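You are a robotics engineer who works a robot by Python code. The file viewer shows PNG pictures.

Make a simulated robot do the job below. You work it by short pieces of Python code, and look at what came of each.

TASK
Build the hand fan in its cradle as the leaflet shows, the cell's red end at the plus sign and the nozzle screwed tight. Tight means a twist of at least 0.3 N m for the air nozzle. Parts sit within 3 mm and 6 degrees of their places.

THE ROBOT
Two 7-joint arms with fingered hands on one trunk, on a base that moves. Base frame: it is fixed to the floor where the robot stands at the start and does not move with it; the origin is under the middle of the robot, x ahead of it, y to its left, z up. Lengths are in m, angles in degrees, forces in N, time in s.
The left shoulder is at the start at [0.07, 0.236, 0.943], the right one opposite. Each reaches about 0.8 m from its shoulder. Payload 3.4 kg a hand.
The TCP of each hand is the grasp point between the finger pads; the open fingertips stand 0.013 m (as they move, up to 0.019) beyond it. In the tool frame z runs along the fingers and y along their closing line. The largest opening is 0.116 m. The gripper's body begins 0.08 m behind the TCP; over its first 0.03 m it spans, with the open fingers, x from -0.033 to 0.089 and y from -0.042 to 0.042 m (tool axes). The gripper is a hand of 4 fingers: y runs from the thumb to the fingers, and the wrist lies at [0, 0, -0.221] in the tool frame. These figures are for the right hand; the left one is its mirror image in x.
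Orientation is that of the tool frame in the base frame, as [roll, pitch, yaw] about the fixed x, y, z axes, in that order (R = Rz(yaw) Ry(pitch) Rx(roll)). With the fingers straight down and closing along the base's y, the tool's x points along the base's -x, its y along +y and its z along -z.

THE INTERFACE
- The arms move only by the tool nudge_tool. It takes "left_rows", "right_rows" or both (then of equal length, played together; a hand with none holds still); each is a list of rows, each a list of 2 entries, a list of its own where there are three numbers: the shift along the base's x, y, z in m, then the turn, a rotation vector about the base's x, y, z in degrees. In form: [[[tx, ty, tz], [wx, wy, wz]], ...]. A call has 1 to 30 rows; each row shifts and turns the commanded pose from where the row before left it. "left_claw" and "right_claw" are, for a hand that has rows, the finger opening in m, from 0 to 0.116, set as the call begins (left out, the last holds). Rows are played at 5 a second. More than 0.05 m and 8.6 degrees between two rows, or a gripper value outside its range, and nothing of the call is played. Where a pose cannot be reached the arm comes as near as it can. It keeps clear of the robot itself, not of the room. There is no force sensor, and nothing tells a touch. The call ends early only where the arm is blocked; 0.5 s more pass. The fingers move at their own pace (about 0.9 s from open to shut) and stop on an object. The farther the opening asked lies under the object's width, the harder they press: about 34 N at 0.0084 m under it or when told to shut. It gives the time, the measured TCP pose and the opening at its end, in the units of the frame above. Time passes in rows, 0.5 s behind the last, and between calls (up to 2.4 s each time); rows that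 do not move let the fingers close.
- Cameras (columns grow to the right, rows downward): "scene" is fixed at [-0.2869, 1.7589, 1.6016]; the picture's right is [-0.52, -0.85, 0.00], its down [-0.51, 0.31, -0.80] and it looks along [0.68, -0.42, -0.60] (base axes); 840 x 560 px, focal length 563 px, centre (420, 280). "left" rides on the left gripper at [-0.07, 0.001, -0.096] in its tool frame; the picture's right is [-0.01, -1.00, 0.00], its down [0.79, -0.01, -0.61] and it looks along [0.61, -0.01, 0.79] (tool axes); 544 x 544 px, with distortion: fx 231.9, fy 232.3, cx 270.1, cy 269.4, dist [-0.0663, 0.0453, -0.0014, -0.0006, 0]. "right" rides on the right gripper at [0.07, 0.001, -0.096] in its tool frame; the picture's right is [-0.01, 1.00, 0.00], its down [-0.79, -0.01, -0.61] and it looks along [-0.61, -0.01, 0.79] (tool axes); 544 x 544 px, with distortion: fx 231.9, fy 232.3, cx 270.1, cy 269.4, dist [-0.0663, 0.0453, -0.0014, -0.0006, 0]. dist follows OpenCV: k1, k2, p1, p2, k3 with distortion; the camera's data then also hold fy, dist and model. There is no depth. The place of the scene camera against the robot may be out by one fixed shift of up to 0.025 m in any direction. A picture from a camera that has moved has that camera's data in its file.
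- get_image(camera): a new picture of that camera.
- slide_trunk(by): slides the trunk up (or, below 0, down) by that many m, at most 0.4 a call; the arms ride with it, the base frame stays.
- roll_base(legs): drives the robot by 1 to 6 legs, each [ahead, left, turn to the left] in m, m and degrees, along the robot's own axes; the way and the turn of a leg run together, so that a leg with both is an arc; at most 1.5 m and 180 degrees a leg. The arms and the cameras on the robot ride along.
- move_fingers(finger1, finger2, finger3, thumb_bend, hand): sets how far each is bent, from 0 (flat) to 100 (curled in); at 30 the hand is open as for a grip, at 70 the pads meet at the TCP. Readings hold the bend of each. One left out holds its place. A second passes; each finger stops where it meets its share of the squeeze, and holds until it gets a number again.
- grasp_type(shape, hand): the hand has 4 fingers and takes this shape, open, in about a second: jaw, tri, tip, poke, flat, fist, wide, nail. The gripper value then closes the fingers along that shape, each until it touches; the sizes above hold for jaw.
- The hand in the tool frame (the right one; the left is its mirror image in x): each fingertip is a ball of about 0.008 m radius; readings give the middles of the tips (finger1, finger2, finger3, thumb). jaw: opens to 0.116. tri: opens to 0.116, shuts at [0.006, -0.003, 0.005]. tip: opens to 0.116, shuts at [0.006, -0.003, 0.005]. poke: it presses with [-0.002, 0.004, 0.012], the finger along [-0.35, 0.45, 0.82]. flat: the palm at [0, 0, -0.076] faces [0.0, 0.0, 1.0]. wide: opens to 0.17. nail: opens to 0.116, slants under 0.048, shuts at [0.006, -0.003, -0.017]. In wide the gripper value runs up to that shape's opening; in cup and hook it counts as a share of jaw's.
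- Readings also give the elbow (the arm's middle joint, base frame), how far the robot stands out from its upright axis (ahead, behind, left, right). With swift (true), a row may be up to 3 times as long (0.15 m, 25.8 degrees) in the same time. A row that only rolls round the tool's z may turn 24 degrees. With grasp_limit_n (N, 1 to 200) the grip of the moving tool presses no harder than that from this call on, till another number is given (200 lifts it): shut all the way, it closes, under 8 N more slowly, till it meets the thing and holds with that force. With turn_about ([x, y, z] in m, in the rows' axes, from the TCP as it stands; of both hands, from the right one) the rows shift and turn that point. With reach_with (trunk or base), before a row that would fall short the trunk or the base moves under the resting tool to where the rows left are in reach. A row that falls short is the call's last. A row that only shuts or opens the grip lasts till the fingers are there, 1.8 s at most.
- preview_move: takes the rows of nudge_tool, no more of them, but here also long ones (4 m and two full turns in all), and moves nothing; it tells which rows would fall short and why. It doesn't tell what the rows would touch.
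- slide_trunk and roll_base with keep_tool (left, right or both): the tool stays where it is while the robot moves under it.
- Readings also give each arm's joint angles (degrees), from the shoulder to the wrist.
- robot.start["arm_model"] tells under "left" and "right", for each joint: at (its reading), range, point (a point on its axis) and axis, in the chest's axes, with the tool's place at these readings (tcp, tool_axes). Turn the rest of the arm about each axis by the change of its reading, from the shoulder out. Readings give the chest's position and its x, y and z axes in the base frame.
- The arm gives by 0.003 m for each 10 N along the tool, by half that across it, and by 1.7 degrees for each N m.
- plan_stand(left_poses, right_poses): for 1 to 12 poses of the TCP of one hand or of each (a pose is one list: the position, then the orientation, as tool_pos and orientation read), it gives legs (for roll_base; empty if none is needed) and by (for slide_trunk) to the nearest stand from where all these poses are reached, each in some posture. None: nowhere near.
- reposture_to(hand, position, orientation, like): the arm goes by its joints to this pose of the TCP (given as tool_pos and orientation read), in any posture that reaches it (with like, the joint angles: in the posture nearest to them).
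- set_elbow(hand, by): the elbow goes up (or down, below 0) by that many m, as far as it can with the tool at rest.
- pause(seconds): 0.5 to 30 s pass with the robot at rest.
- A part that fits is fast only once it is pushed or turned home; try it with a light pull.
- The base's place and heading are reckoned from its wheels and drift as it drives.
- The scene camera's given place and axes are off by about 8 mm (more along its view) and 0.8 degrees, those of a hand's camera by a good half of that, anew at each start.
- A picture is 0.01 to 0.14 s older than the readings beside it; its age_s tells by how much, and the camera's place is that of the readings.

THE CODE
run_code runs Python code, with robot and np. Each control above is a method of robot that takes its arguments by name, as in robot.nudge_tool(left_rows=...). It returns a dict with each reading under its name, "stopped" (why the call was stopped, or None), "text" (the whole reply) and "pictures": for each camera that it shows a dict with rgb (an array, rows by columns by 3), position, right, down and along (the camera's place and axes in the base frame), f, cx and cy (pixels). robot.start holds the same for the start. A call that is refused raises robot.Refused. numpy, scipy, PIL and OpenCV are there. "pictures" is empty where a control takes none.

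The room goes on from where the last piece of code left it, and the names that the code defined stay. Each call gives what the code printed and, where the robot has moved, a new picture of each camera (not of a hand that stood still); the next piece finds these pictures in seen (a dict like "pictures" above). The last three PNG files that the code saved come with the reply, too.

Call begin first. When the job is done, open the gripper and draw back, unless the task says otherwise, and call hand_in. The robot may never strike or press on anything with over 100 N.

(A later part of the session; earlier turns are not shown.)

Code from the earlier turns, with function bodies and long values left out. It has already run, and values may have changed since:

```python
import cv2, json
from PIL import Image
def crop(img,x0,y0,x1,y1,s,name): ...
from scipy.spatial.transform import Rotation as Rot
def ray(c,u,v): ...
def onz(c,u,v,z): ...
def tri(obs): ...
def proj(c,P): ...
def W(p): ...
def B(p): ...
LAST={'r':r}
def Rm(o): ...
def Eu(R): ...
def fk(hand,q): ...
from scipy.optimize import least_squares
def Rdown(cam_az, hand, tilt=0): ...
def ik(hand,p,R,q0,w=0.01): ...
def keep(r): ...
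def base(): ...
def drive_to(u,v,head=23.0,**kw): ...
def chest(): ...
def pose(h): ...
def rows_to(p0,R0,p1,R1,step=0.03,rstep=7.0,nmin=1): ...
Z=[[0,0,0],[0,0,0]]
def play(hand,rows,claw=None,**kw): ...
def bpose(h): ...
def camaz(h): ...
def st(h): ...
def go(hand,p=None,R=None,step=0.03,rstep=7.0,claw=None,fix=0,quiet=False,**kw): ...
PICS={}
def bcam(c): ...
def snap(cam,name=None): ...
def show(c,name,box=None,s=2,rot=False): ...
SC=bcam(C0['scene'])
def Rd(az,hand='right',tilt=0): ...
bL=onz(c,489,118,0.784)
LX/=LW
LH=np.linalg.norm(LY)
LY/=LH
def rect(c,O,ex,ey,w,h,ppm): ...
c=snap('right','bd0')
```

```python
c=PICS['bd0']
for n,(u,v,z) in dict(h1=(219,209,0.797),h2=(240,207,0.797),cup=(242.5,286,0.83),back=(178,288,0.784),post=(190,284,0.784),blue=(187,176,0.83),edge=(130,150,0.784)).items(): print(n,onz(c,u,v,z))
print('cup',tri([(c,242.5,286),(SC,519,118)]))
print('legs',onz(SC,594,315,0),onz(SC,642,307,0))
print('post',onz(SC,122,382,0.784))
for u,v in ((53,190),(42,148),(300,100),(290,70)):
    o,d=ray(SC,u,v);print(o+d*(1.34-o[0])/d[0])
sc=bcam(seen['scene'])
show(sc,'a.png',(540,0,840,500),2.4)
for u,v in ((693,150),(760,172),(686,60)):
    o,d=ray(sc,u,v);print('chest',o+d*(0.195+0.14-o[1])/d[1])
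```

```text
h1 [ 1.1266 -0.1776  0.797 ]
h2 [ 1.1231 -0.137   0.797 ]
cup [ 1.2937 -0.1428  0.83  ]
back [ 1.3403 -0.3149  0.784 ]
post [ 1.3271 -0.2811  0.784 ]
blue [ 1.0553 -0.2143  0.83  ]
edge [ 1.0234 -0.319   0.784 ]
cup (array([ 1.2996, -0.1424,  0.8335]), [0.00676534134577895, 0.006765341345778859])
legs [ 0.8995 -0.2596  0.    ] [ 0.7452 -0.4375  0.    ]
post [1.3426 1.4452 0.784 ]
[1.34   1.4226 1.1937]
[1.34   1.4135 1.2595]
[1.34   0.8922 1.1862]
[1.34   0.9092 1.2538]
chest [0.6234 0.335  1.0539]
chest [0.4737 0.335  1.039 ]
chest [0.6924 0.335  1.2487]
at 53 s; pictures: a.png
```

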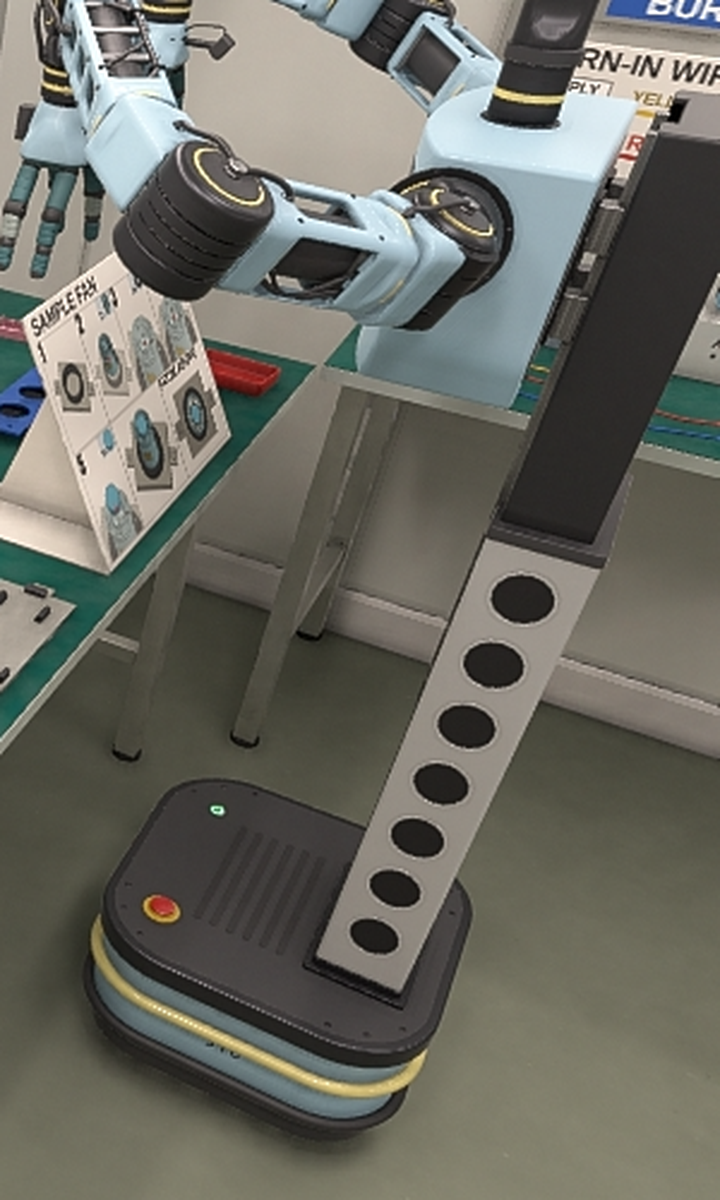

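```python
drive_to(0.52,0.14)
drive_to(0.70,0.14)
st('right')
go('right',[1.20,-0.15,0.95],Rd(185))
print(B(LAST['r']['right_elbow']))
c=snap('right','bd1');show(c,'a.png',(140,20,400,340),4)
```

```text
base [0.5188 0.1397 0.    ] 22.7
base [0.6954 0.1409 0.    ] 22.9
right B [ 1.1977 -0.1379  1.1205] az 179.1 z [ 0.     0.003 -1.   ] w 0.1159 q [109.3, 52.9, -89.2, 89.1, 101.7, -105.9, -51.3] t 57.0
right B [ 1.1969 -0.1497  0.9495] az 185.1 z [ 0.002 -0.003 -1.   ] w 0.1159 q [93.5, 58.3, -97.3, 96.2, 91.1, -85.4, -57.4] t 58.7
[ 0.9367 -0.3104  1.1973]
at 59 s; pictures: scene, right, left, a.png
```

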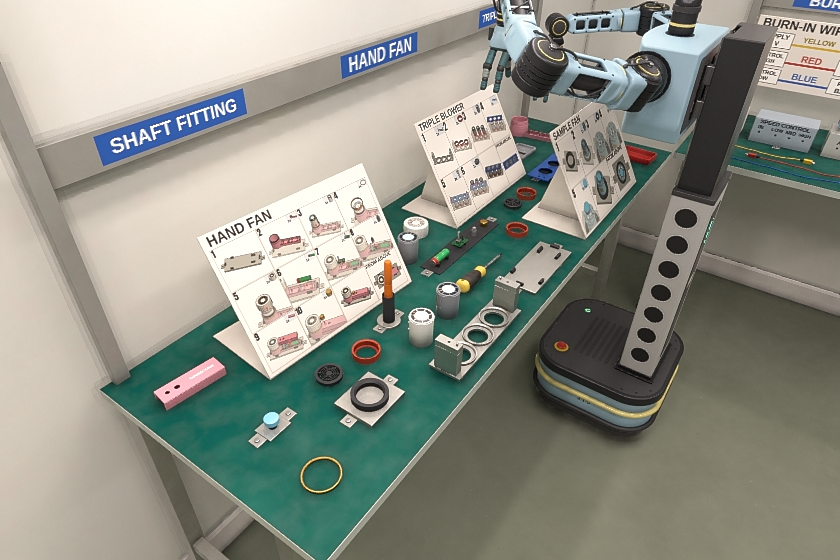

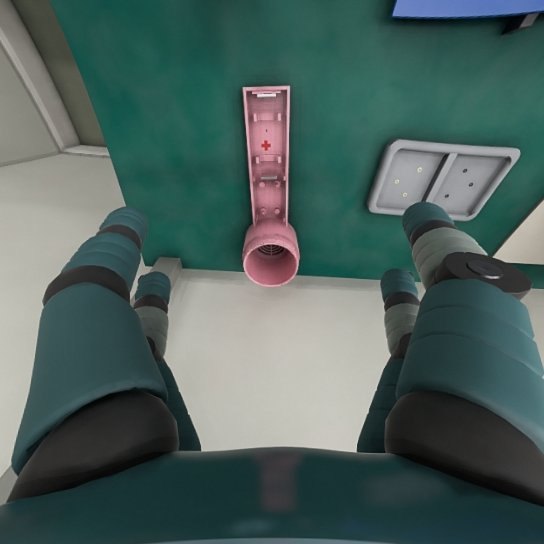

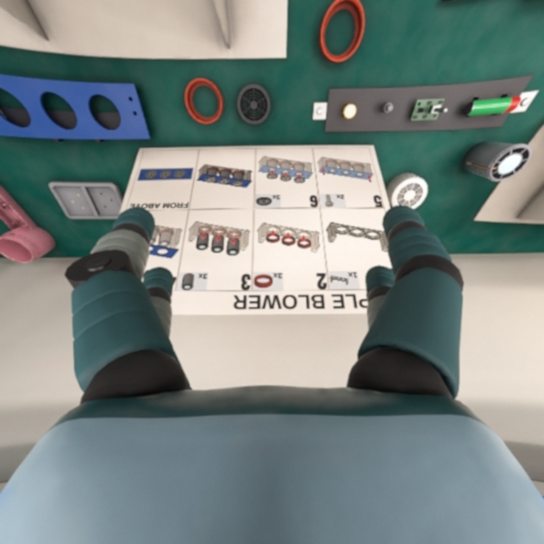

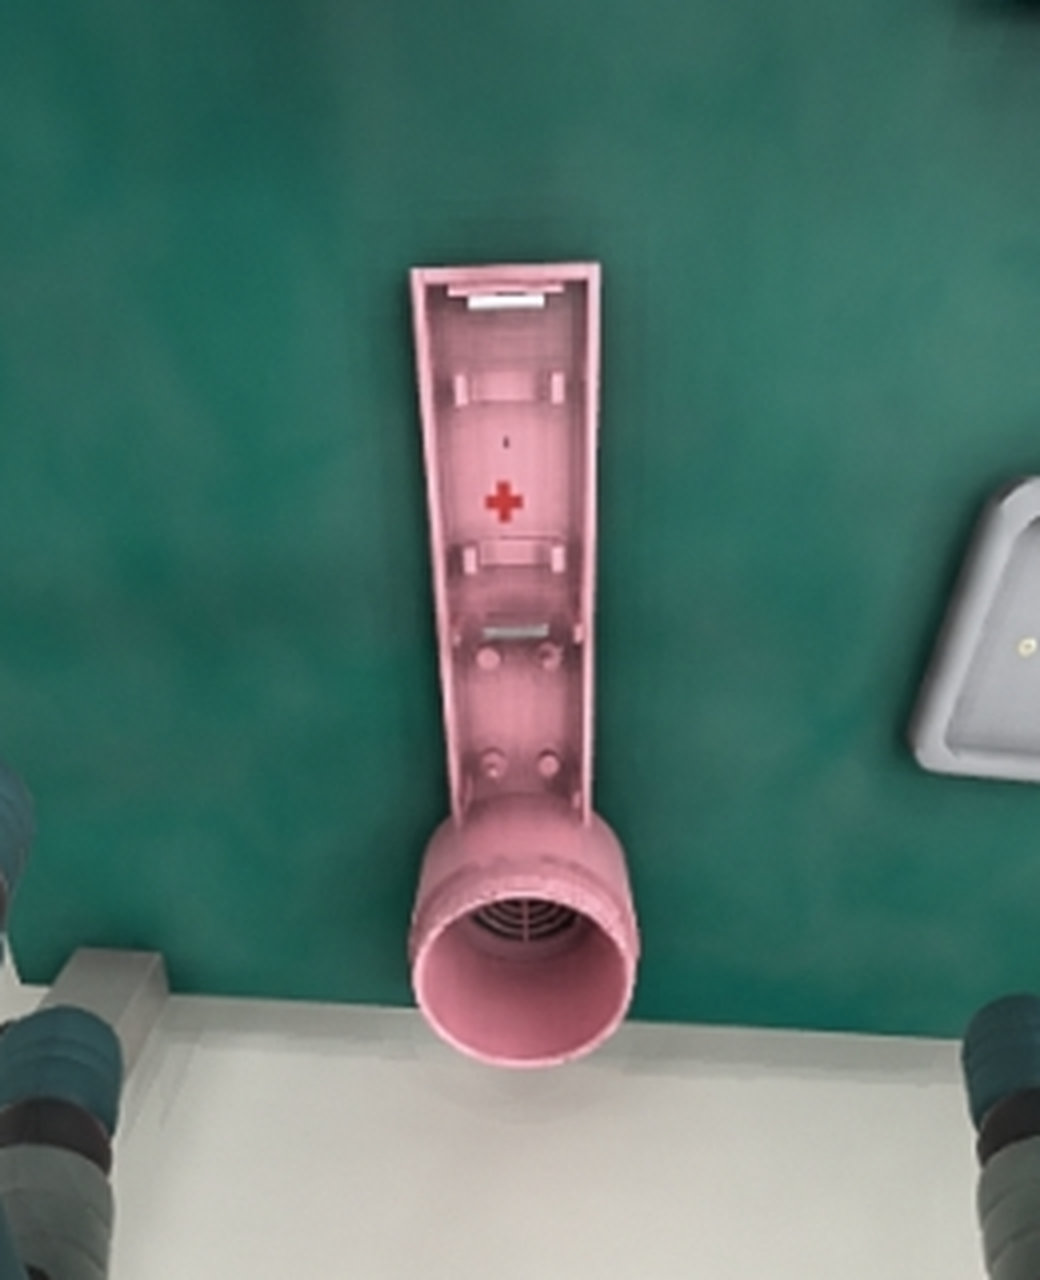

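```python
def Rg(az,tilt=0,roll=0,hand='right'):
    R=Rdown(az,hand,tilt);return R@Rot.from_euler('x',roll,degrees=True).as_matrix()
views=[([1.12,-0.13,0.96],180,0,0),([1.14,-0.13,0.93],180,-15,0),([1.18,-0.12,0.93],180,20,0),([1.18,-0.12,0.92],225,0,0),([1.19,-0.12,0.92],270,0,0),([1.18,-0.09,0.93],270,20,0),([1.17,-0.15,0.93],305,-10,0),([1.15,-0.12,0.98],225,5,15),([1.16,-0.12,0.92],180,0,-15),([1.17,-0.13,0.92],135,0,0),([1.18,-0.16,0.92],90,0,0),([1.19,-0.17,0.90],90,15,0),([1.19,-0.15,0.93],45,0,0),([1.18,-0.15,0.90],135,10,10),([1.17,-0.15,0.88],185,0,0)]
for i,(p,az,t,ro) in enumerate(views):
    go('right',p,Rg(az,t,ro),rstep=8)
    robot.pause(seconds=0.5)
    keep(robot.pause(seconds=0.5))
    snap('right','cal%d'%i)
def sheet(names,fn,n=4,s=0.6):
    ims=[cv2.resize(PICS[k]['rgb'],None,fx=s,fy=s,interpolation=cv2.INTER_AREA) for k in names]
    while len(ims)%n: ims.append(ims[0]*0)
    Image.fromarray(np.vstack([np.hstack(ims[i:i+n]) for i in range(0,len(ims),n)])).save(fn)
sheet(['cal%d'%i for i in range(len(views))],'a.png')
show(PICS['cal0'],'b.png',(100,60,440,400),3.5)
```

```text
right B [ 1.1226 -0.13    0.9599] az 179.9 z [ 0.003  0.005 -1.   ] w 0.1159 q [93.9, 68.7, -95.5, 117.0, 90.4, -87.2, -41.8] t 59.9
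right B [ 1.1391 -0.1289  0.93  ] az 179.9 z [-0.262 -0.005 -0.965] w 0.1159 q [88.8, 55.5, -97.2, 96.2, 98.0, -93.5, -49.6] t 61.8
right B [ 1.1798 -0.1202  0.9302] az 180.3 z [ 0.342  0.005 -0.94 ] w 0.1159 q [86.3, 69.3, -96.5, 120.3, 67.3, -69.8, -34.8] t 64.3
right B [ 1.1781 -0.1196  0.9196] az 224.8 z [-0.002 -0.002 -1.   ] w 0.1159 q [87.2, 57.2, -96.3, 100.8, 86.9, -81.9, -91.0] t 67.1
right B [ 1.1902 -0.1211  0.9216] az 270.2 z [ 0.002  0.003 -1.   ] w 0.1159 q [88.5, 55.5, -97.2, 97.8, 88.1, -81.5, -137.9] t 69.9
right B [ 1.183  -0.0902  0.9303] az 270.2 z [ 0.004  0.344 -0.939] w 0.1159 q [82.6, 62.3, -90.8, 98.7, 102.1, -71.5, -147.3] t 71.9
right B [ 1.1695 -0.1503  0.9291] az 305.1 z [ 0.099 -0.147 -0.984] w 0.1159 q [87.8, 62.0, -97.1, 109.9, 75.9, -84.3, -165.7] t 74.6
right B [ 1.1477 -0.1209  0.9786] az 224.8 z [ 0.244 -0.129 -0.961] w 0.1159 q [86.1, 66.4, -87.0, 124.1, 72.2, -89.0, -76.6] t 78.2
right B [ 1.1628 -0.1187  0.9201] az 180.0 z [ 0.003  0.254 -0.967] w 0.1159 q [74.7, 66.6, -82.8, 103.5, 94.5, -75.8, -55.4] t 81.1
right B [ 1.1691 -0.1298  0.9219] az 134.8 z [ 0.004 -0.001 -1.   ] w 0.1159 q [79.1, 60.4, -86.4, 103.8, 83.2, -85.4, -1.4] t 83.7
right B [ 1.181  -0.1604  0.9188] az 89.9 z [-0.002 -0.002 -1.   ] w 0.1159 q [77.2, 61.6, -83.3, 99.2, 83.1, -86.6, 37.5] t 86.4
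right B [ 1.1883 -0.17    0.8992] az 90.0 z [ 0.    -0.255 -0.967] w 0.1159 q [77.7, 54.3, -88.2, 97.2, 71.1, -92.9, 43.7] t 88.4
right B [ 1.1896 -0.1506  0.9314] az 44.7 z [-0.004 -0.001 -1.   ] w 0.1159 q [75.4, 58.8, -79.1, 97.2, 82.4, -89.5, 82.9] t 91.2
right B [ 1.181  -0.151   0.9002] az 135.2 z [-0.005 -0.238 -0.971] w 0.1159 q [78.9, 53.4, -89.9, 99.4, 72.7, -92.6, 2.5] t 95.1
right B [ 1.1692 -0.1486  0.8805] az 185.2 z [-0.002 -0.002 -1.   ] w 0.1159 q [78.6, 61.4, -91.4, 101.1, 82.2, -79.8, -54.8] t 97.9
at 99 s; pictures: scene, right, a.png, b.png
```

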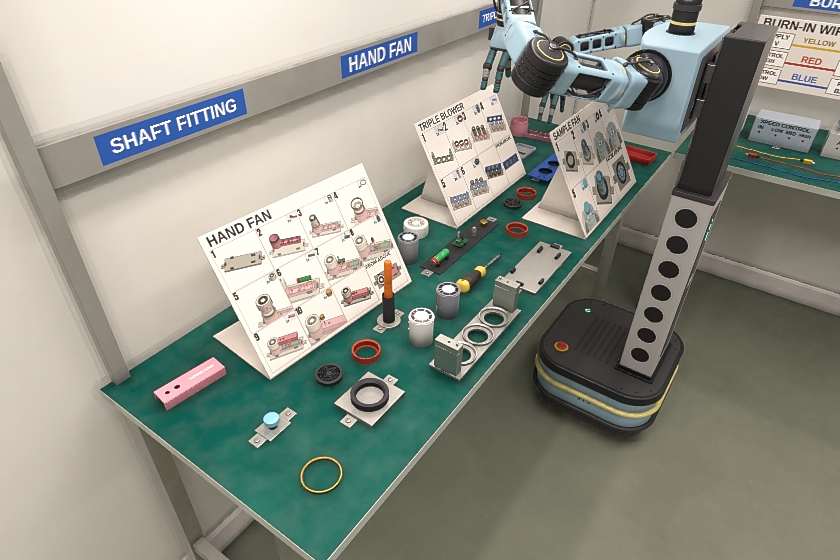

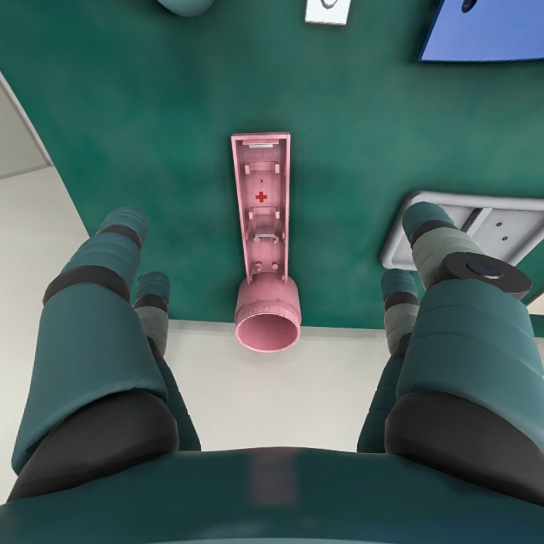

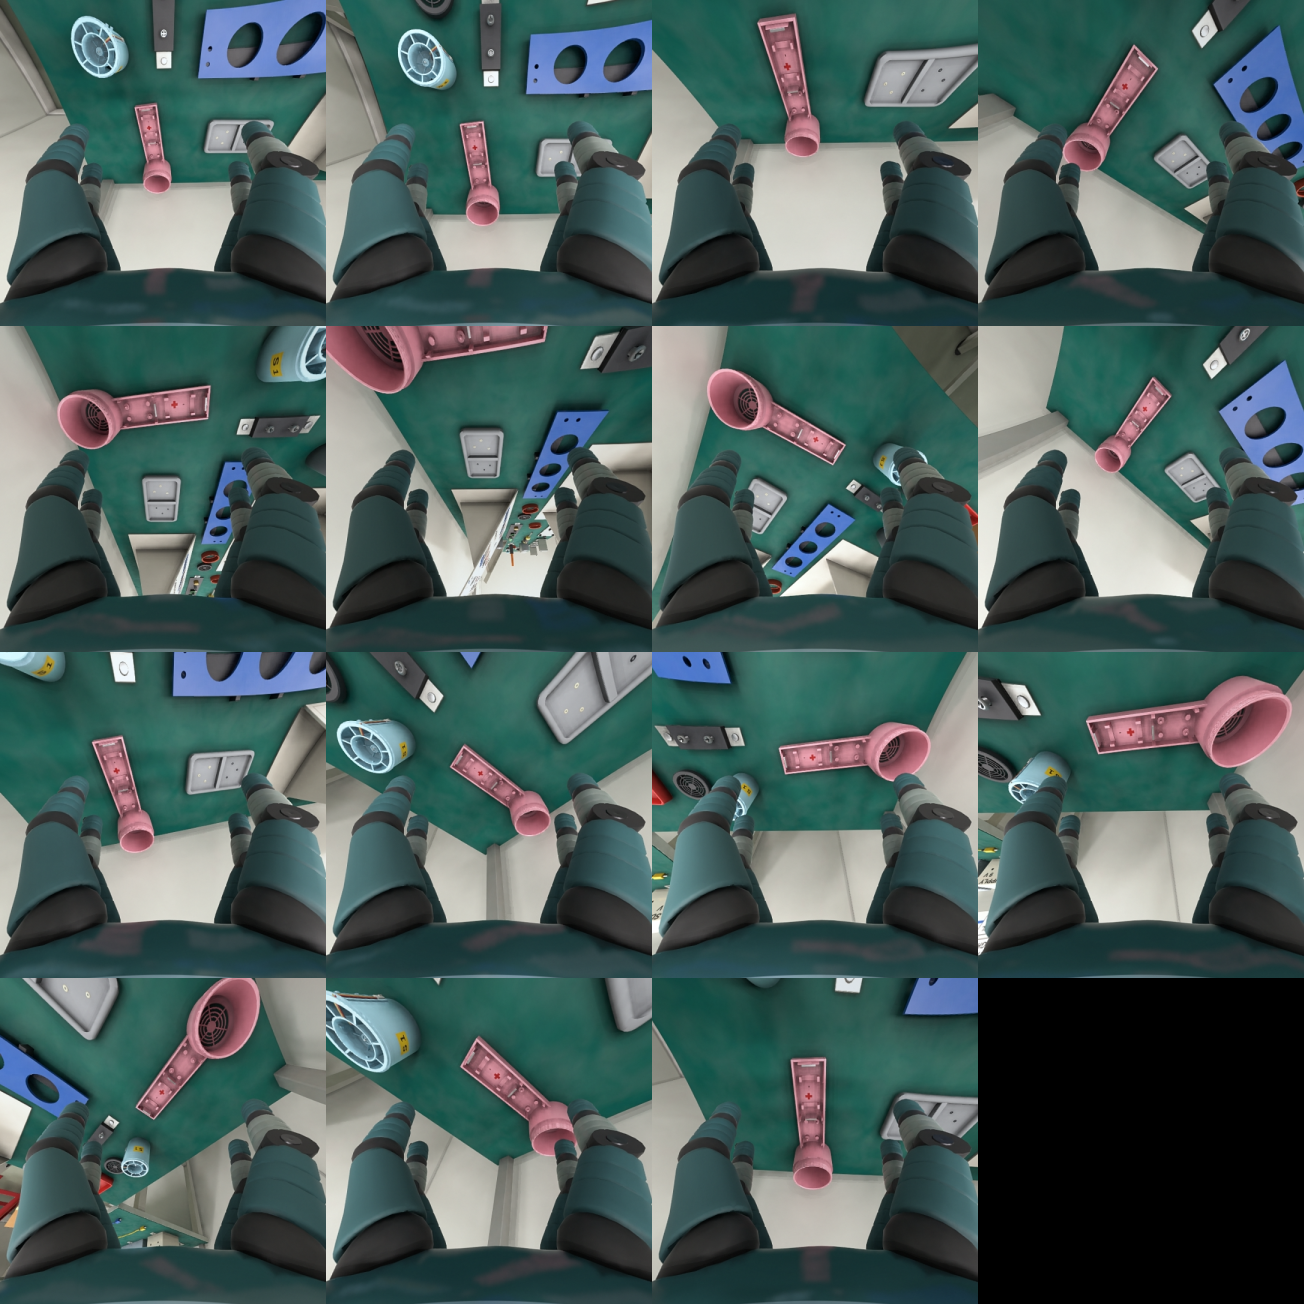

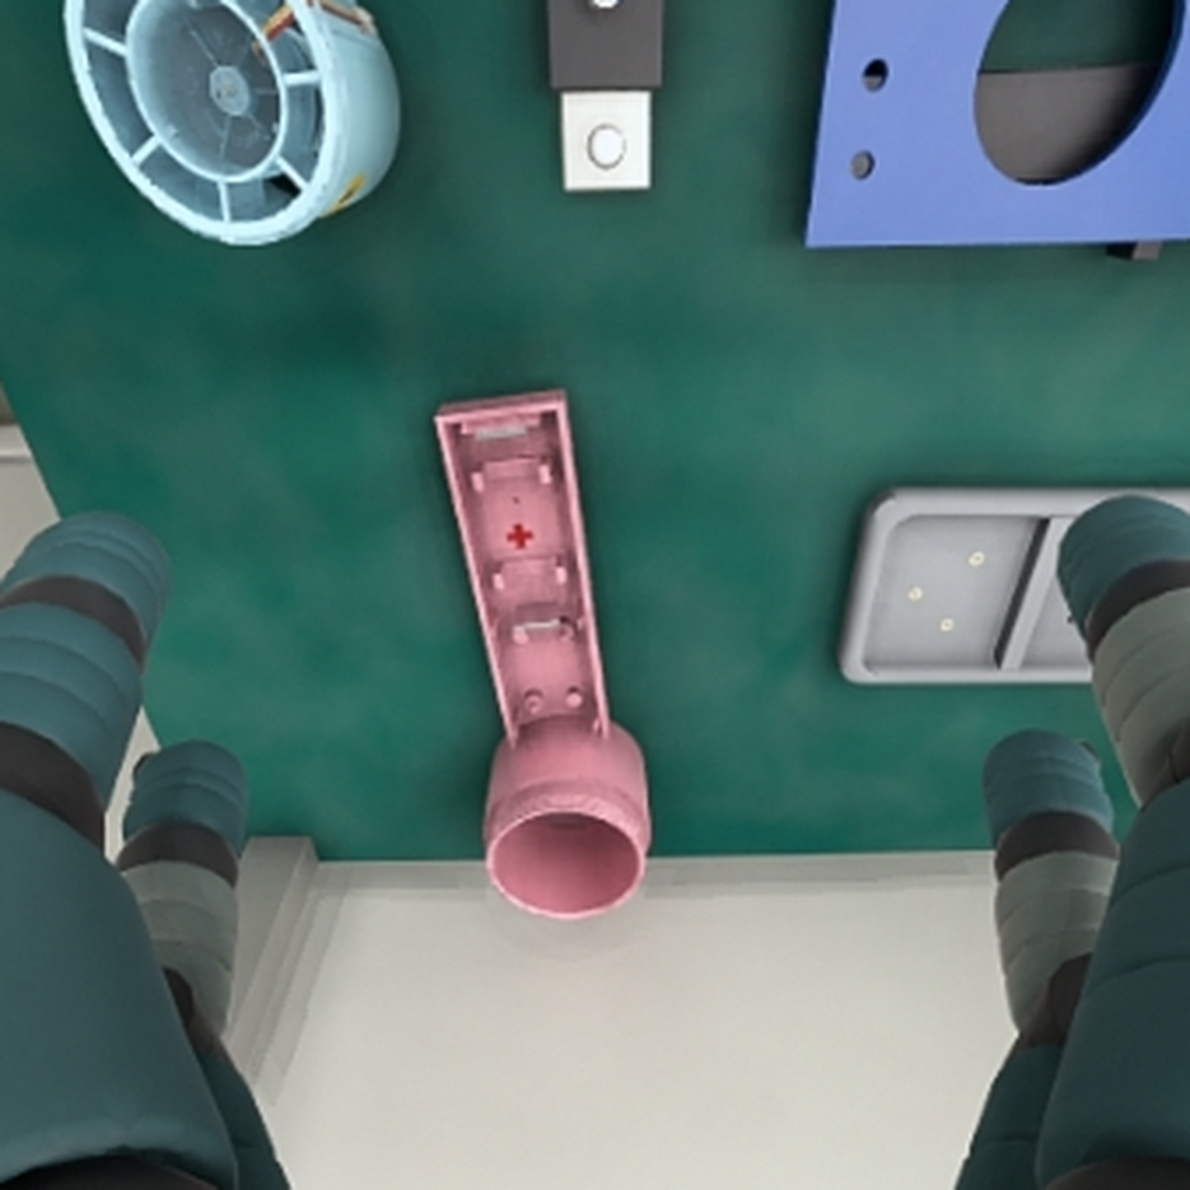

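```python
names=['cal%d'%i for i in range(15)]
for k in names[:6]:
    c=PICS[k];Rc=np.column_stack([c['right'],c['down'],c['along']])
    print(c['tR'].T@(c['position']-c['tp']),Rot.from_matrix(c['tR'].T@Rc).as_rotvec(degrees=True))
def corr(c,x):
    c=dict(c);Rc=np.column_stack([c['right'],c['down'],c['along']])
    c['position']=c['position']+Rc@x[:3];Rn=Rc@Rot.from_rotvec(x[3:6]).as_matrix()
    c['right'],c['down'],c['along']=Rn.T
    if len(x)>6: c['f']=c['f']*(1+x[6]);c['fy']=c['fy']*(1+x[6])
    return c
def plus_px(c,g,win=12):
    u,v=np.round(g).astype(int);im=c['rgb'][max(v-win,0):v+win+1,u-win:u+win+1].astype(float)
    s=(im[...,0]-im[...,1])/(im[...,0]+im[...,1]+1);w=np.clip(s-0.28,0,None)
    if w.sum()<0.5: return None
    Y,X=np.mgrid[:im.shape[0],:im.shape[1]];return np.array([(X*w).sum()/w.sum()+u-win,(Y*w).sum()/w.sum()+max(v-win,0)])
P0=tri([(PICS['cal0'],148.5/0.6,127.5/0.6),(PICS['cal4'],174.5/0.6,(405-326)/0.6),(PICS['cal10'],(824-652)/0.6,(755-652)/0.6)]);print(P0)
obs=[]
for k in names:
    c=PICS[k];g=proj(c,P0[0])[0]
    if g[1]<10: continue
    m=plus_px(c,g);print(k,g,m-g)
    obs.append((k,0,m))
def top(c,cen,w,h,ppm,z=None):
    # top view, picture up = +u, picture left = +v
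    cen=np.array(cen,float);return rect(c,cen+[h/2,w/2,0],np.array([0,-1,0.]),np.array([-1,0,0.]),w,h,ppm)
Image.fromarray(np.vstack([np.hstack([top(PICS[k],[1.17,-0.06,0.785],0.36,0.30,1200) for k in ks]) for ks in (names[0:3],names[3:6],names[6:9])])).save('a.png')
```

```text
[ 0.0685  0.0005 -0.0956] [-29.1182 -29.3686  87.0395]
[ 0.0684 -0.0007 -0.0977] [-29.3282 -29.4314  87.0289]
[ 0.0687  0.0002 -0.0984] [-28.9831 -29.4771  87.1129]
[ 0.0693 -0.0013 -0.0976] [-29.3628 -29.3081  87.1454]
[ 0.0696 -0.0015 -0.0967] [-29.3903 -29.4306  86.9434]
[ 0.0697  0.0005 -0.0964] [-29.1134 -29.4485  87.1077]
(array([ 1.1833, -0.159 ,  0.7636]), [0.002216839949249596, 0.012361224643580788, 0.01438966783602116])
cal0 [247.792  214.1649] [ 0.1886 -1.488 ]
cal1 [248.1379 246.7971] [-0.51   -1.1497]
cal2 [228.4246 116.5217] [-3.2887 -5.8725]
cal3 [239.5197 152.1952] [ 4.8913 -8.2419]
cal4 [278.1786 134.5077] [10.5436 -4.1753]
cal6 [264.6271 185.9461] [7.9989 2.7588]
cal7 [274.8266 144.4242] [ 2.8903 -6.4285]
cal8 [196.1722 199.9378] [-2.3579 -2.4332]
cal9 [260.1956 202.859 ] [-3.2367 -0.957 ]
cal10 [273.103 174.484] [-5.9403  0.9527]
cal11 [261.2959 130.3753] [-7.4201  2.6698]
cal12 [271.4503 183.7262] [-2.1535  6.0753]
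cal13 [289.649  164.7355] [-5.0427 -1.5559]
cal14 [259.0544 201.3115] [ 1.7391 -4.8241]
at 99 s; pictures: a.png
```

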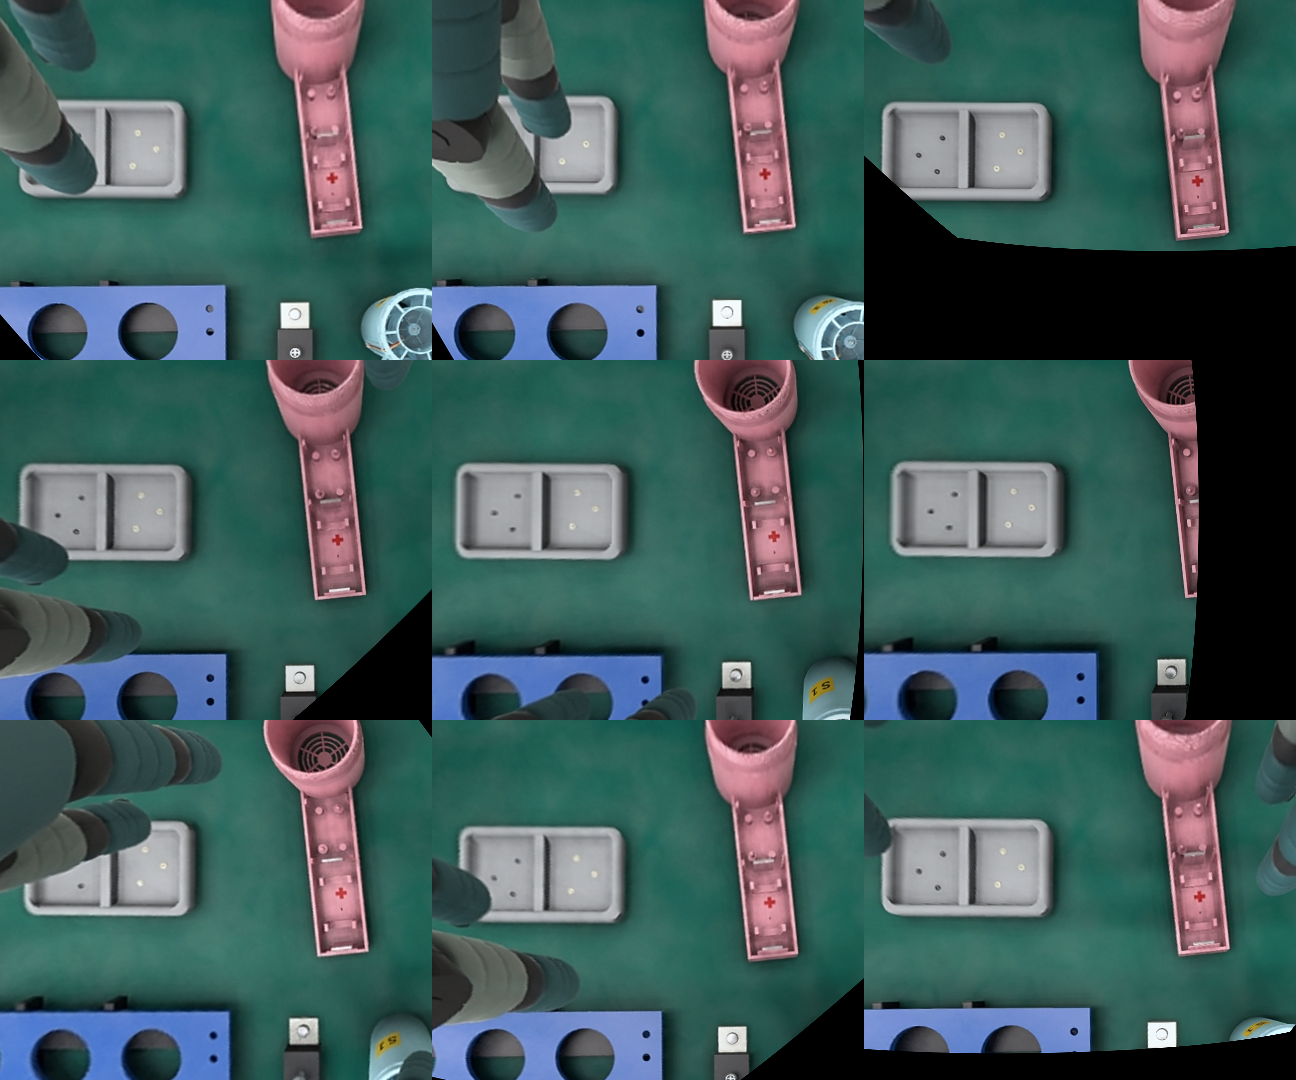

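```python
r=robot.get_image(camera='right');print(r.keys());print(r['text'][:600])
print(r['pictures']['right']['position'],LAST['r']['right_tool_pos'])
c0=PICS['cal0']
def tp2w(px,py,cen=(1.17,-0.06),w=0.36,h=0.30,ppm=1200,z=0.785): return np.array([cen[0]+h/2-py/ppm,cen[1]+w/2-px/ppm,z])
feat=[('plus',tp2w(332,178),0.785,0.007),('w1',tp2w(137,133),0.785,0.006),('w2',tp2w(156,149),0.785,0.006),('w3',tp2w(132,166),0.785,0.006),('tab',tp2w(295,314),0.785,0.016),('h1',tp2w(210,309),0.80,0.007),('h2',tp2w(210,331),0.80,0.007),('bc',tp2w(226,286),0.80,0.008)]
def gray(im): return cv2.cvtColor(im,cv2.COLOR_RGB2GRAY).astype(np.float32)
def track(cref,Pref,c,P,hs,sr,ppm=4000):
    T=top(cref,Pref,2*hs,2*hs,ppm).astype(np.float32);I=top(c,P,2*(hs+sr),2*(hs+sr),ppm).astype(np.float32)
    m=cv2.matchTemplate(I,T,cv2.TM_CCOEFF_NORMED);_,mx,_,(x,y)=cv2.minMaxLoc(m)
    if x in(0,m.shape[1]-1) or y in (0,m.shape[0]-1): return None,0
    dx=0.5*(m[y,x-1]-m[y,x+1])/(m[y,x-1]-2*m[y,x]+m[y,x+1]);dy=0.5*(m[y-1,x]-m[y+1,x])/(m[y-1,x]-2*m[y,x]+m[y+1,x])
    Q=np.array(P)+[sr-(y+dy)/ppm,sr-(x+dx)/ppm,0];return proj(c,Q)[0],mx
def BA(obs,Ps,x0,cams,nf=6):
    def f(x):
        out=[];cc={k:corr(cams[k],x[:nf]) for k in cams};P=x[nf:].reshape(-1,3)
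        for k,j,m in obs: out.append(proj(cc[k],P[j])[0]-m)
        return np.r_[np.concatenate(out),x[:3]/0.01,x[3:6]/0.02]
    s=least_squares(f,np.r_[x0,np.ravel(Ps)],loss='soft_l1',f_scale=0.7,x_scale=1e-3);return s.x[:nf],s.x[nf:].reshape(-1,3),s.fun[:-6].reshape(-1,2),s
cams={k:PICS[k] for k in names}
x,Ps,res,s=BA(obs,[[1.18,-0.155,0.785]],np.zeros(6),cams);print(x,Ps,res.T)
```

```text
dict_keys(['stopped', 'text', 'taken', 'pictures'])
taken
[1.0744 0.2882 0.9753] [1.1342, 0.3201, 0.8807]
[-0.0014 -0.0004  0.0085 -0.0033 -0.0068  0.0065] [[ 1.1763 -0.1593  0.7806]] [[-0.1361  0.4628 -0.028  -1.1469  0.6819 -0.3222 -0.5373  0.44   -0.379
   1.2644 -0.1691  0.1334  0.2125 -0.2667]
 [-0.0225 -1.3956 -0.497   0.4973  0.028  -0.2084  0.7357 -0.8172  0.1276
   0.3322 -0.0089  0.6493 -1.0692  0.9746]]
at 99 s; pictures: none, as the robot has not moved
```

```python
def fingers_mask(u,v):
    return (v>195 and (u<165 or u>378)) or v>430 or u<6 or u>538 or v<6
def collect(cams,x,Ps,ref):
    obs=[]
    for j,(n,_,_,hs) in enumerate(feat):
        cref=corr(cams[ref[j]],x)
        for k in cams:
            c=corr(cams[k],x);g=proj(c,Ps[j])[0]
            if fingers_mask(*g) or (Ps[j]-c['position'])@c['along']<0.05: continue
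            m,sc=track(cref,Ps[j],c,Ps[j],hs,0.006)
            if m is not None and sc>0.75: obs.append((k,j,m))
    return obs
Ps=[onz(corr(c0,x),*proj(c0,p)[0],z-0.004) for n,p,z,hs in feat]
ref=['cal0']*len(feat)
for it in range(3):
    obs=collect(cams,x,Ps,ref);x,Ps,res,s=BA(obs,Ps,x,cams);print(len(obs),x,res.std(0))
print(Ps)
for k in names:
    rr=np.array([r_ for o,r_ in zip(obs,res) if o[0]==k]);print(k,len(rr),rr.mean(0),rr.std(0))
Ms=[(PICS[k]['tR'].T@(PICS[k]['position']-PICS[k]['tp']),PICS[k]['tR'].T@np.column_stack([PICS[k][a] for a in('right','down','along')])) for k in names]
mp=np.mean([m[0] for m in Ms],0);mR=Rot.from_matrix([m[1] for m in Ms]).mean().as_matrix();print(mp,np.std([m[0] for m in Ms],0),mR)
def fromtool(c):
    c=dict(c);c['position']=c['tp']+c['tR']@mp;c['right'],c['down'],c['along']=(c['tR']@mR).T;return c
cams2={k:fromtool(PICS[k]) for k in names}
x2,Ps2,res2,s2=BA(obs,Ps,x,cams2);print(x2,res2.std(0))
J=s.jac;print(np.sqrt(np.diag(np.linalg.inv(J.T@J)))[:6]*res.std())
```

```text
77 [-0.0006 -0.0022  0.009  -0.0092 -0.0113  0.0067] [0.6056 0.6482]
77 [-0.0005 -0.0022  0.009  -0.0092 -0.0116  0.0066] [0.6027 0.6451]
77 [-0.0005 -0.0022  0.009  -0.009  -0.0117  0.0066] [0.6022 0.6466]
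[[ 1.1756 -0.1588  0.7809]
 [ 1.2135 -0.0003  0.7861]
 [ 1.2008 -0.0146  0.7847]
 [ 1.1873  0.0043  0.7864]
 [ 1.0643 -0.1272  0.7812]
 [ 1.0685 -0.0623  0.7975]
 [ 1.0513 -0.062   0.7973]
 [ 1.0856 -0.0741  0.7965]]
cal0 7 [0.3261 0.017 ] [0.1264 0.2299]
cal1 6 [ 0.3398 -1.0504] [0.2895 0.2258]
cal2 3 [-0.4657 -0.7375] [0.2428 0.1562]
cal3 8 [-0.9177  0.4788] [0.3094 0.2475]
cal4 6 [-0.2072 -0.1389] [0.2911 0.2207]
cal5 7 [ 0.3236 -0.5116] [0.2949 0.3215]
cal6 7 [0.124  0.1891] [0.1278 0.1593]
cal7 8 [-0.359  0.734] [0.1024 0.3258]
cal8 7 [ 0.3827 -0.7413] [0.2773 0.3744]
cal9 6 [-0.2779  0.0454] [0.6886 0.379 ]
cal10 4 [1.0503 0.5376] [0.3556 0.4304]
cal11 2 [-1.0923 -0.0147] [0.5201 0.1954]
cal12 3 [-0.0069  0.5251] [0.3046 0.1209]
cal13 1 [ 0.2083 -0.9818] [0. 0.]
cal14 2 [0.4414 1.1788] [0.5861 0.173 ]
[ 0.0689  0.0004 -0.0964] [0.0007 0.0011 0.0011] [[-0.0098 -0.7945 -0.6072]
 [ 1.     -0.0078 -0.006 ]
 [ 0.     -0.6072  0.7946]]
[-0.0007 -0.0011  0.0083 -0.0085 -0.012   0.0102] [0.6037 0.7386]
[0.0007 0.0007 0.0004 0.0025 0.0026 0.002 ]
at 99 s; pictures: none, as the robot has not moved
```

```python
def avgcam(c):
    a=fromtool(c);c=dict(c);c['position']=(c['position']+a['position'])/2
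    R=Rot.from_matrix([np.column_stack([q[k] for k in('right','down','along')]) for q in (a,c)]).mean().as_matrix()
    c['right'],c['down'],c['along']=R.T;return c
cams3={k:avgcam(PICS[k]) for k in names}
x3,Ps3,res3,s3=BA(obs,Ps,x,cams3);print(x3,res3.std(0),Ps3[:5])
x4,Ps4,res4,s4=BA(obs,Ps,np.r_[x,0],cams3,7);print(x4,res4.std(0),Ps4[:5])
acc=np.zeros(3);L=[]
for i in range(12):
    d=np.array([0,0,0.004*(1 if i%2==0 else -1)]);acc+=d
    r=play('right',[[d.tolist(),[0,0,0]],Z])
    pc=r['pictures']['right'] if 'right' in r['pictures'] else None
    p,R=pose('right');cp,cR=chest();pf=cp+cR@fk('right',r['right_joint angles'])[0]
    L.append(np.r_[p-acc,pf-acc,(pc['position']-acc) if pc else np.zeros(3),r['right_orientation'][1:]])
L=np.array(L);print((L-L.mean(0))*np.r_[[1000]*9,1,1]);print(L.std(0)*1000)
```

```text
[-0.0006 -0.0017  0.0086 -0.0087 -0.012   0.0084] [0.5306 0.6332] [[ 1.1751 -0.1586  0.7828]
 [ 1.2133 -0.0007  0.7875]
 [ 1.2002 -0.0154  0.7868]
 [ 1.1872  0.0041  0.7873]
 [ 1.0644 -0.1269  0.7829]]
[-0.0006 -0.0017  0.0084 -0.0089 -0.0116  0.0083  0.002 ] [0.5254 0.6423] [[ 1.1751 -0.1586  0.783 ]
 [ 1.2132 -0.0008  0.7877]
 [ 1.2002 -0.0155  0.787 ]
 [ 1.1872  0.004   0.7874]
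 [ 1.0645 -0.1269  0.783 ]]
[[-0.9     0.275   0.1833  0.1481  1.0735 -0.1467  0.      0.      0.
   0.0583  0.    ]
 [-0.3     0.475   0.1833  0.2849  0.1444  0.227   0.      0.      0.
  -0.0417  0.    ]
 [ 0.4     0.175  -0.2167  0.5421  0.1645  0.2172  0.      0.      0.
   0.0583  0.    ]
 [ 0.3    -0.225   0.7833 -0.1149 -0.1086  0.2233  0.      0.      0.
  -0.0417  0.    ]
 [ 0.5    -0.425   0.2833  0.0094  0.1039  0.2269  0.      0.      0.
   0.0583  0.    ]
 [-0.4     0.175   0.4833 -0.7507 -0.1643  0.2374  0.      0.      0.
  -0.0417  0.    ]
 [-0.4    -0.325  -1.0167 -0.0659 -0.8973 -0.5789  0.      0.      0.
   0.0583  0.    ]
 [ 0.1     0.175  -0.7167 -0.2337 -0.2397 -0.0835  0.      0.      0.
  -0.0417  0.    ]
 [ 1.5     0.275  -0.1167  0.3409 -0.4971 -0.0922  0.      0.      0.
  -0.0417  0.    ]
 [ 0.3    -0.425   0.0833  0.7118  0.2503  0.2068  0.      0.      0.
  -0.0417  0.    ]
 [-0.9    -0.325  -0.1167 -0.2232  0.0764 -0.8535  0.      0.      0.
   0.0583  0.    ]
 [-0.2     0.175   0.1833 -0.649   0.094   0.4161  0.      0.      0.
  -0.0417  0.    ]]
[ 0.6403  0.3058  0.4705  0.421   0.4506  0.3621  0.      0.      0.
 49.3007  0.    ]
at 107 s; pictures: scene
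```

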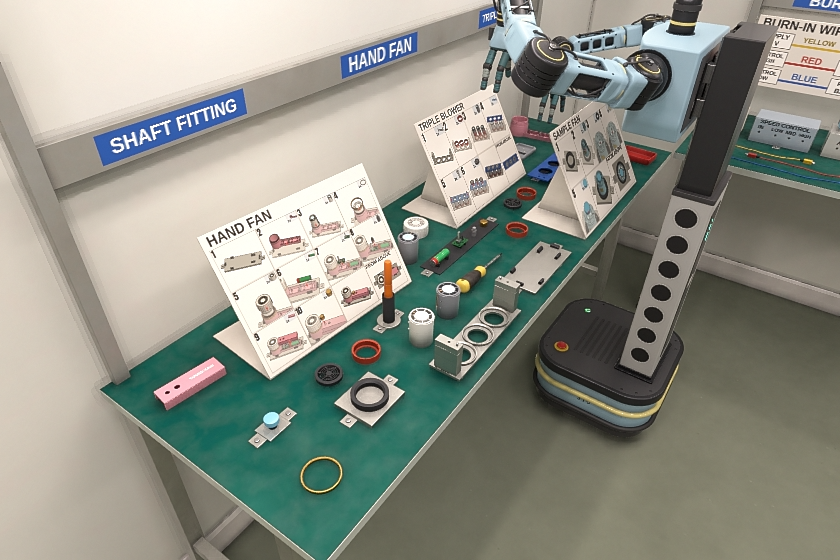

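```python
XC={'right':x3.copy(),'left':np.zeros(6)}
def cal(c):
    if c['cam']=='right': return corr(avgcam(c),XC['right'])
    if c['cam']=='left': return corr(c,XC['left'])
    return c
def K(k): return cal(PICS[k])
def topg(c,cen,w,h,ppm,tick=0.01,marks=(),gain=1.0):
    im=np.ascontiguousarray(np.clip(top(c,cen,w,h,ppm)*gain,0,255).astype(np.uint8));u1=cen[0]+h/2;v1=cen[1]+w/2
    for u in np.arange(np.ceil((u1-h)/tick),np.floor(u1/tick)+1)*tick:
        y=int(round((u1-u)*ppm));cv2.line(im,(0,y),(10,y),(255,255,0),1);cv2.putText(im,'%d'%round(u*1000),(12,y+4),0,0.38,(255,255,0),1,cv2.LINE_AA)
    for v in np.arange(np.ceil((v1-w)/tick),np.floor(v1/tick)+1)*tick:
        x=int(round((v1-v)*ppm));cv2.line(im,(x,0),(x,10),(255,255,0),1);cv2.putText(im,'%d'%round(v*1000),(x-12,22),0,0.38,(255,255,0),1,cv2.LINE_AA)
    for m in marks:
        cv2.drawMarker(im,(int(round((v1-m[1])*ppm)),int(round((u1-m[0])*ppm))),(0,255,255),cv2.MARKER_CROSS,10,1)
    return im
def save(im,fn): Image.fromarray(im).save(fn)
def view(c,P,half=60,s=6,curves=(),rot=False,gain=1.0):
    u,v=np.round(proj(c,P)[0]).astype(int) if len(P)==3 else P
    hx,hy=(half,half) if np.isscalar(half) else half
    M=np.array([[s,0,s*(hx-u)],[0,s,s*(hy-v)]],float)
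    im=cv2.warpAffine(c['rgb'],M,(2*hx*s,2*hy*s),flags=cv2.INTER_CUBIC)
    if gain!=1: im=np.clip(im*gain,0,255).astype(np.uint8)
    for cu in curves:
        q=(proj(c,cu)-[u-hx,v-hy])*s
        for a in q:
            if np.all(np.abs(a)<1e4): cv2.circle(im,(int(round(a[0]*8)),int(round(a[1]*8))),8,(255,255,0),-1,cv2.LINE_AA,3)
    if rot: return np.ascontiguousarray(im[::-1,::-1])
    for t in range(int(np.ceil((u-hx)/10))*10,u+hx,10):
        cv2.line(im,((t-u+hx)*s,0),((t-u+hx)*s,7),(0,255,255),1)
        if t%20==0: cv2.putText(im,str(t),((t-u+hx)*s-12,19),0,0.38,(0,255,255),1,cv2.LINE_AA)
    for t in range(int(np.ceil((v-hy)/10))*10,v+hy,10):
        cv2.line(im,(0,(t-v+hy)*s),(7,(t-v+hy)*s),(0,255,255),1)
        if t%20==0: cv2.putText(im,str(t),(9,(t-v+hy)*s+4),0,0.38,(0,255,255),1,cv2.LINE_AA)
    return im
save(np.hstack([topg(K(k),[1.215,-0.153,0.795],0.08,0.23,4500) for k in ('cal14','cal4','cal11','cal12')]),'a.png')
save(view(K('cal11'),[1.24,-0.15,0.80],(180,100),4),'b.png')
save(view(K('cal4'),[1.23,-0.15,0.80],(145,70),5),'c.png')
```

```text
at 107 s; pictures: a.png, b.png, c.png
```

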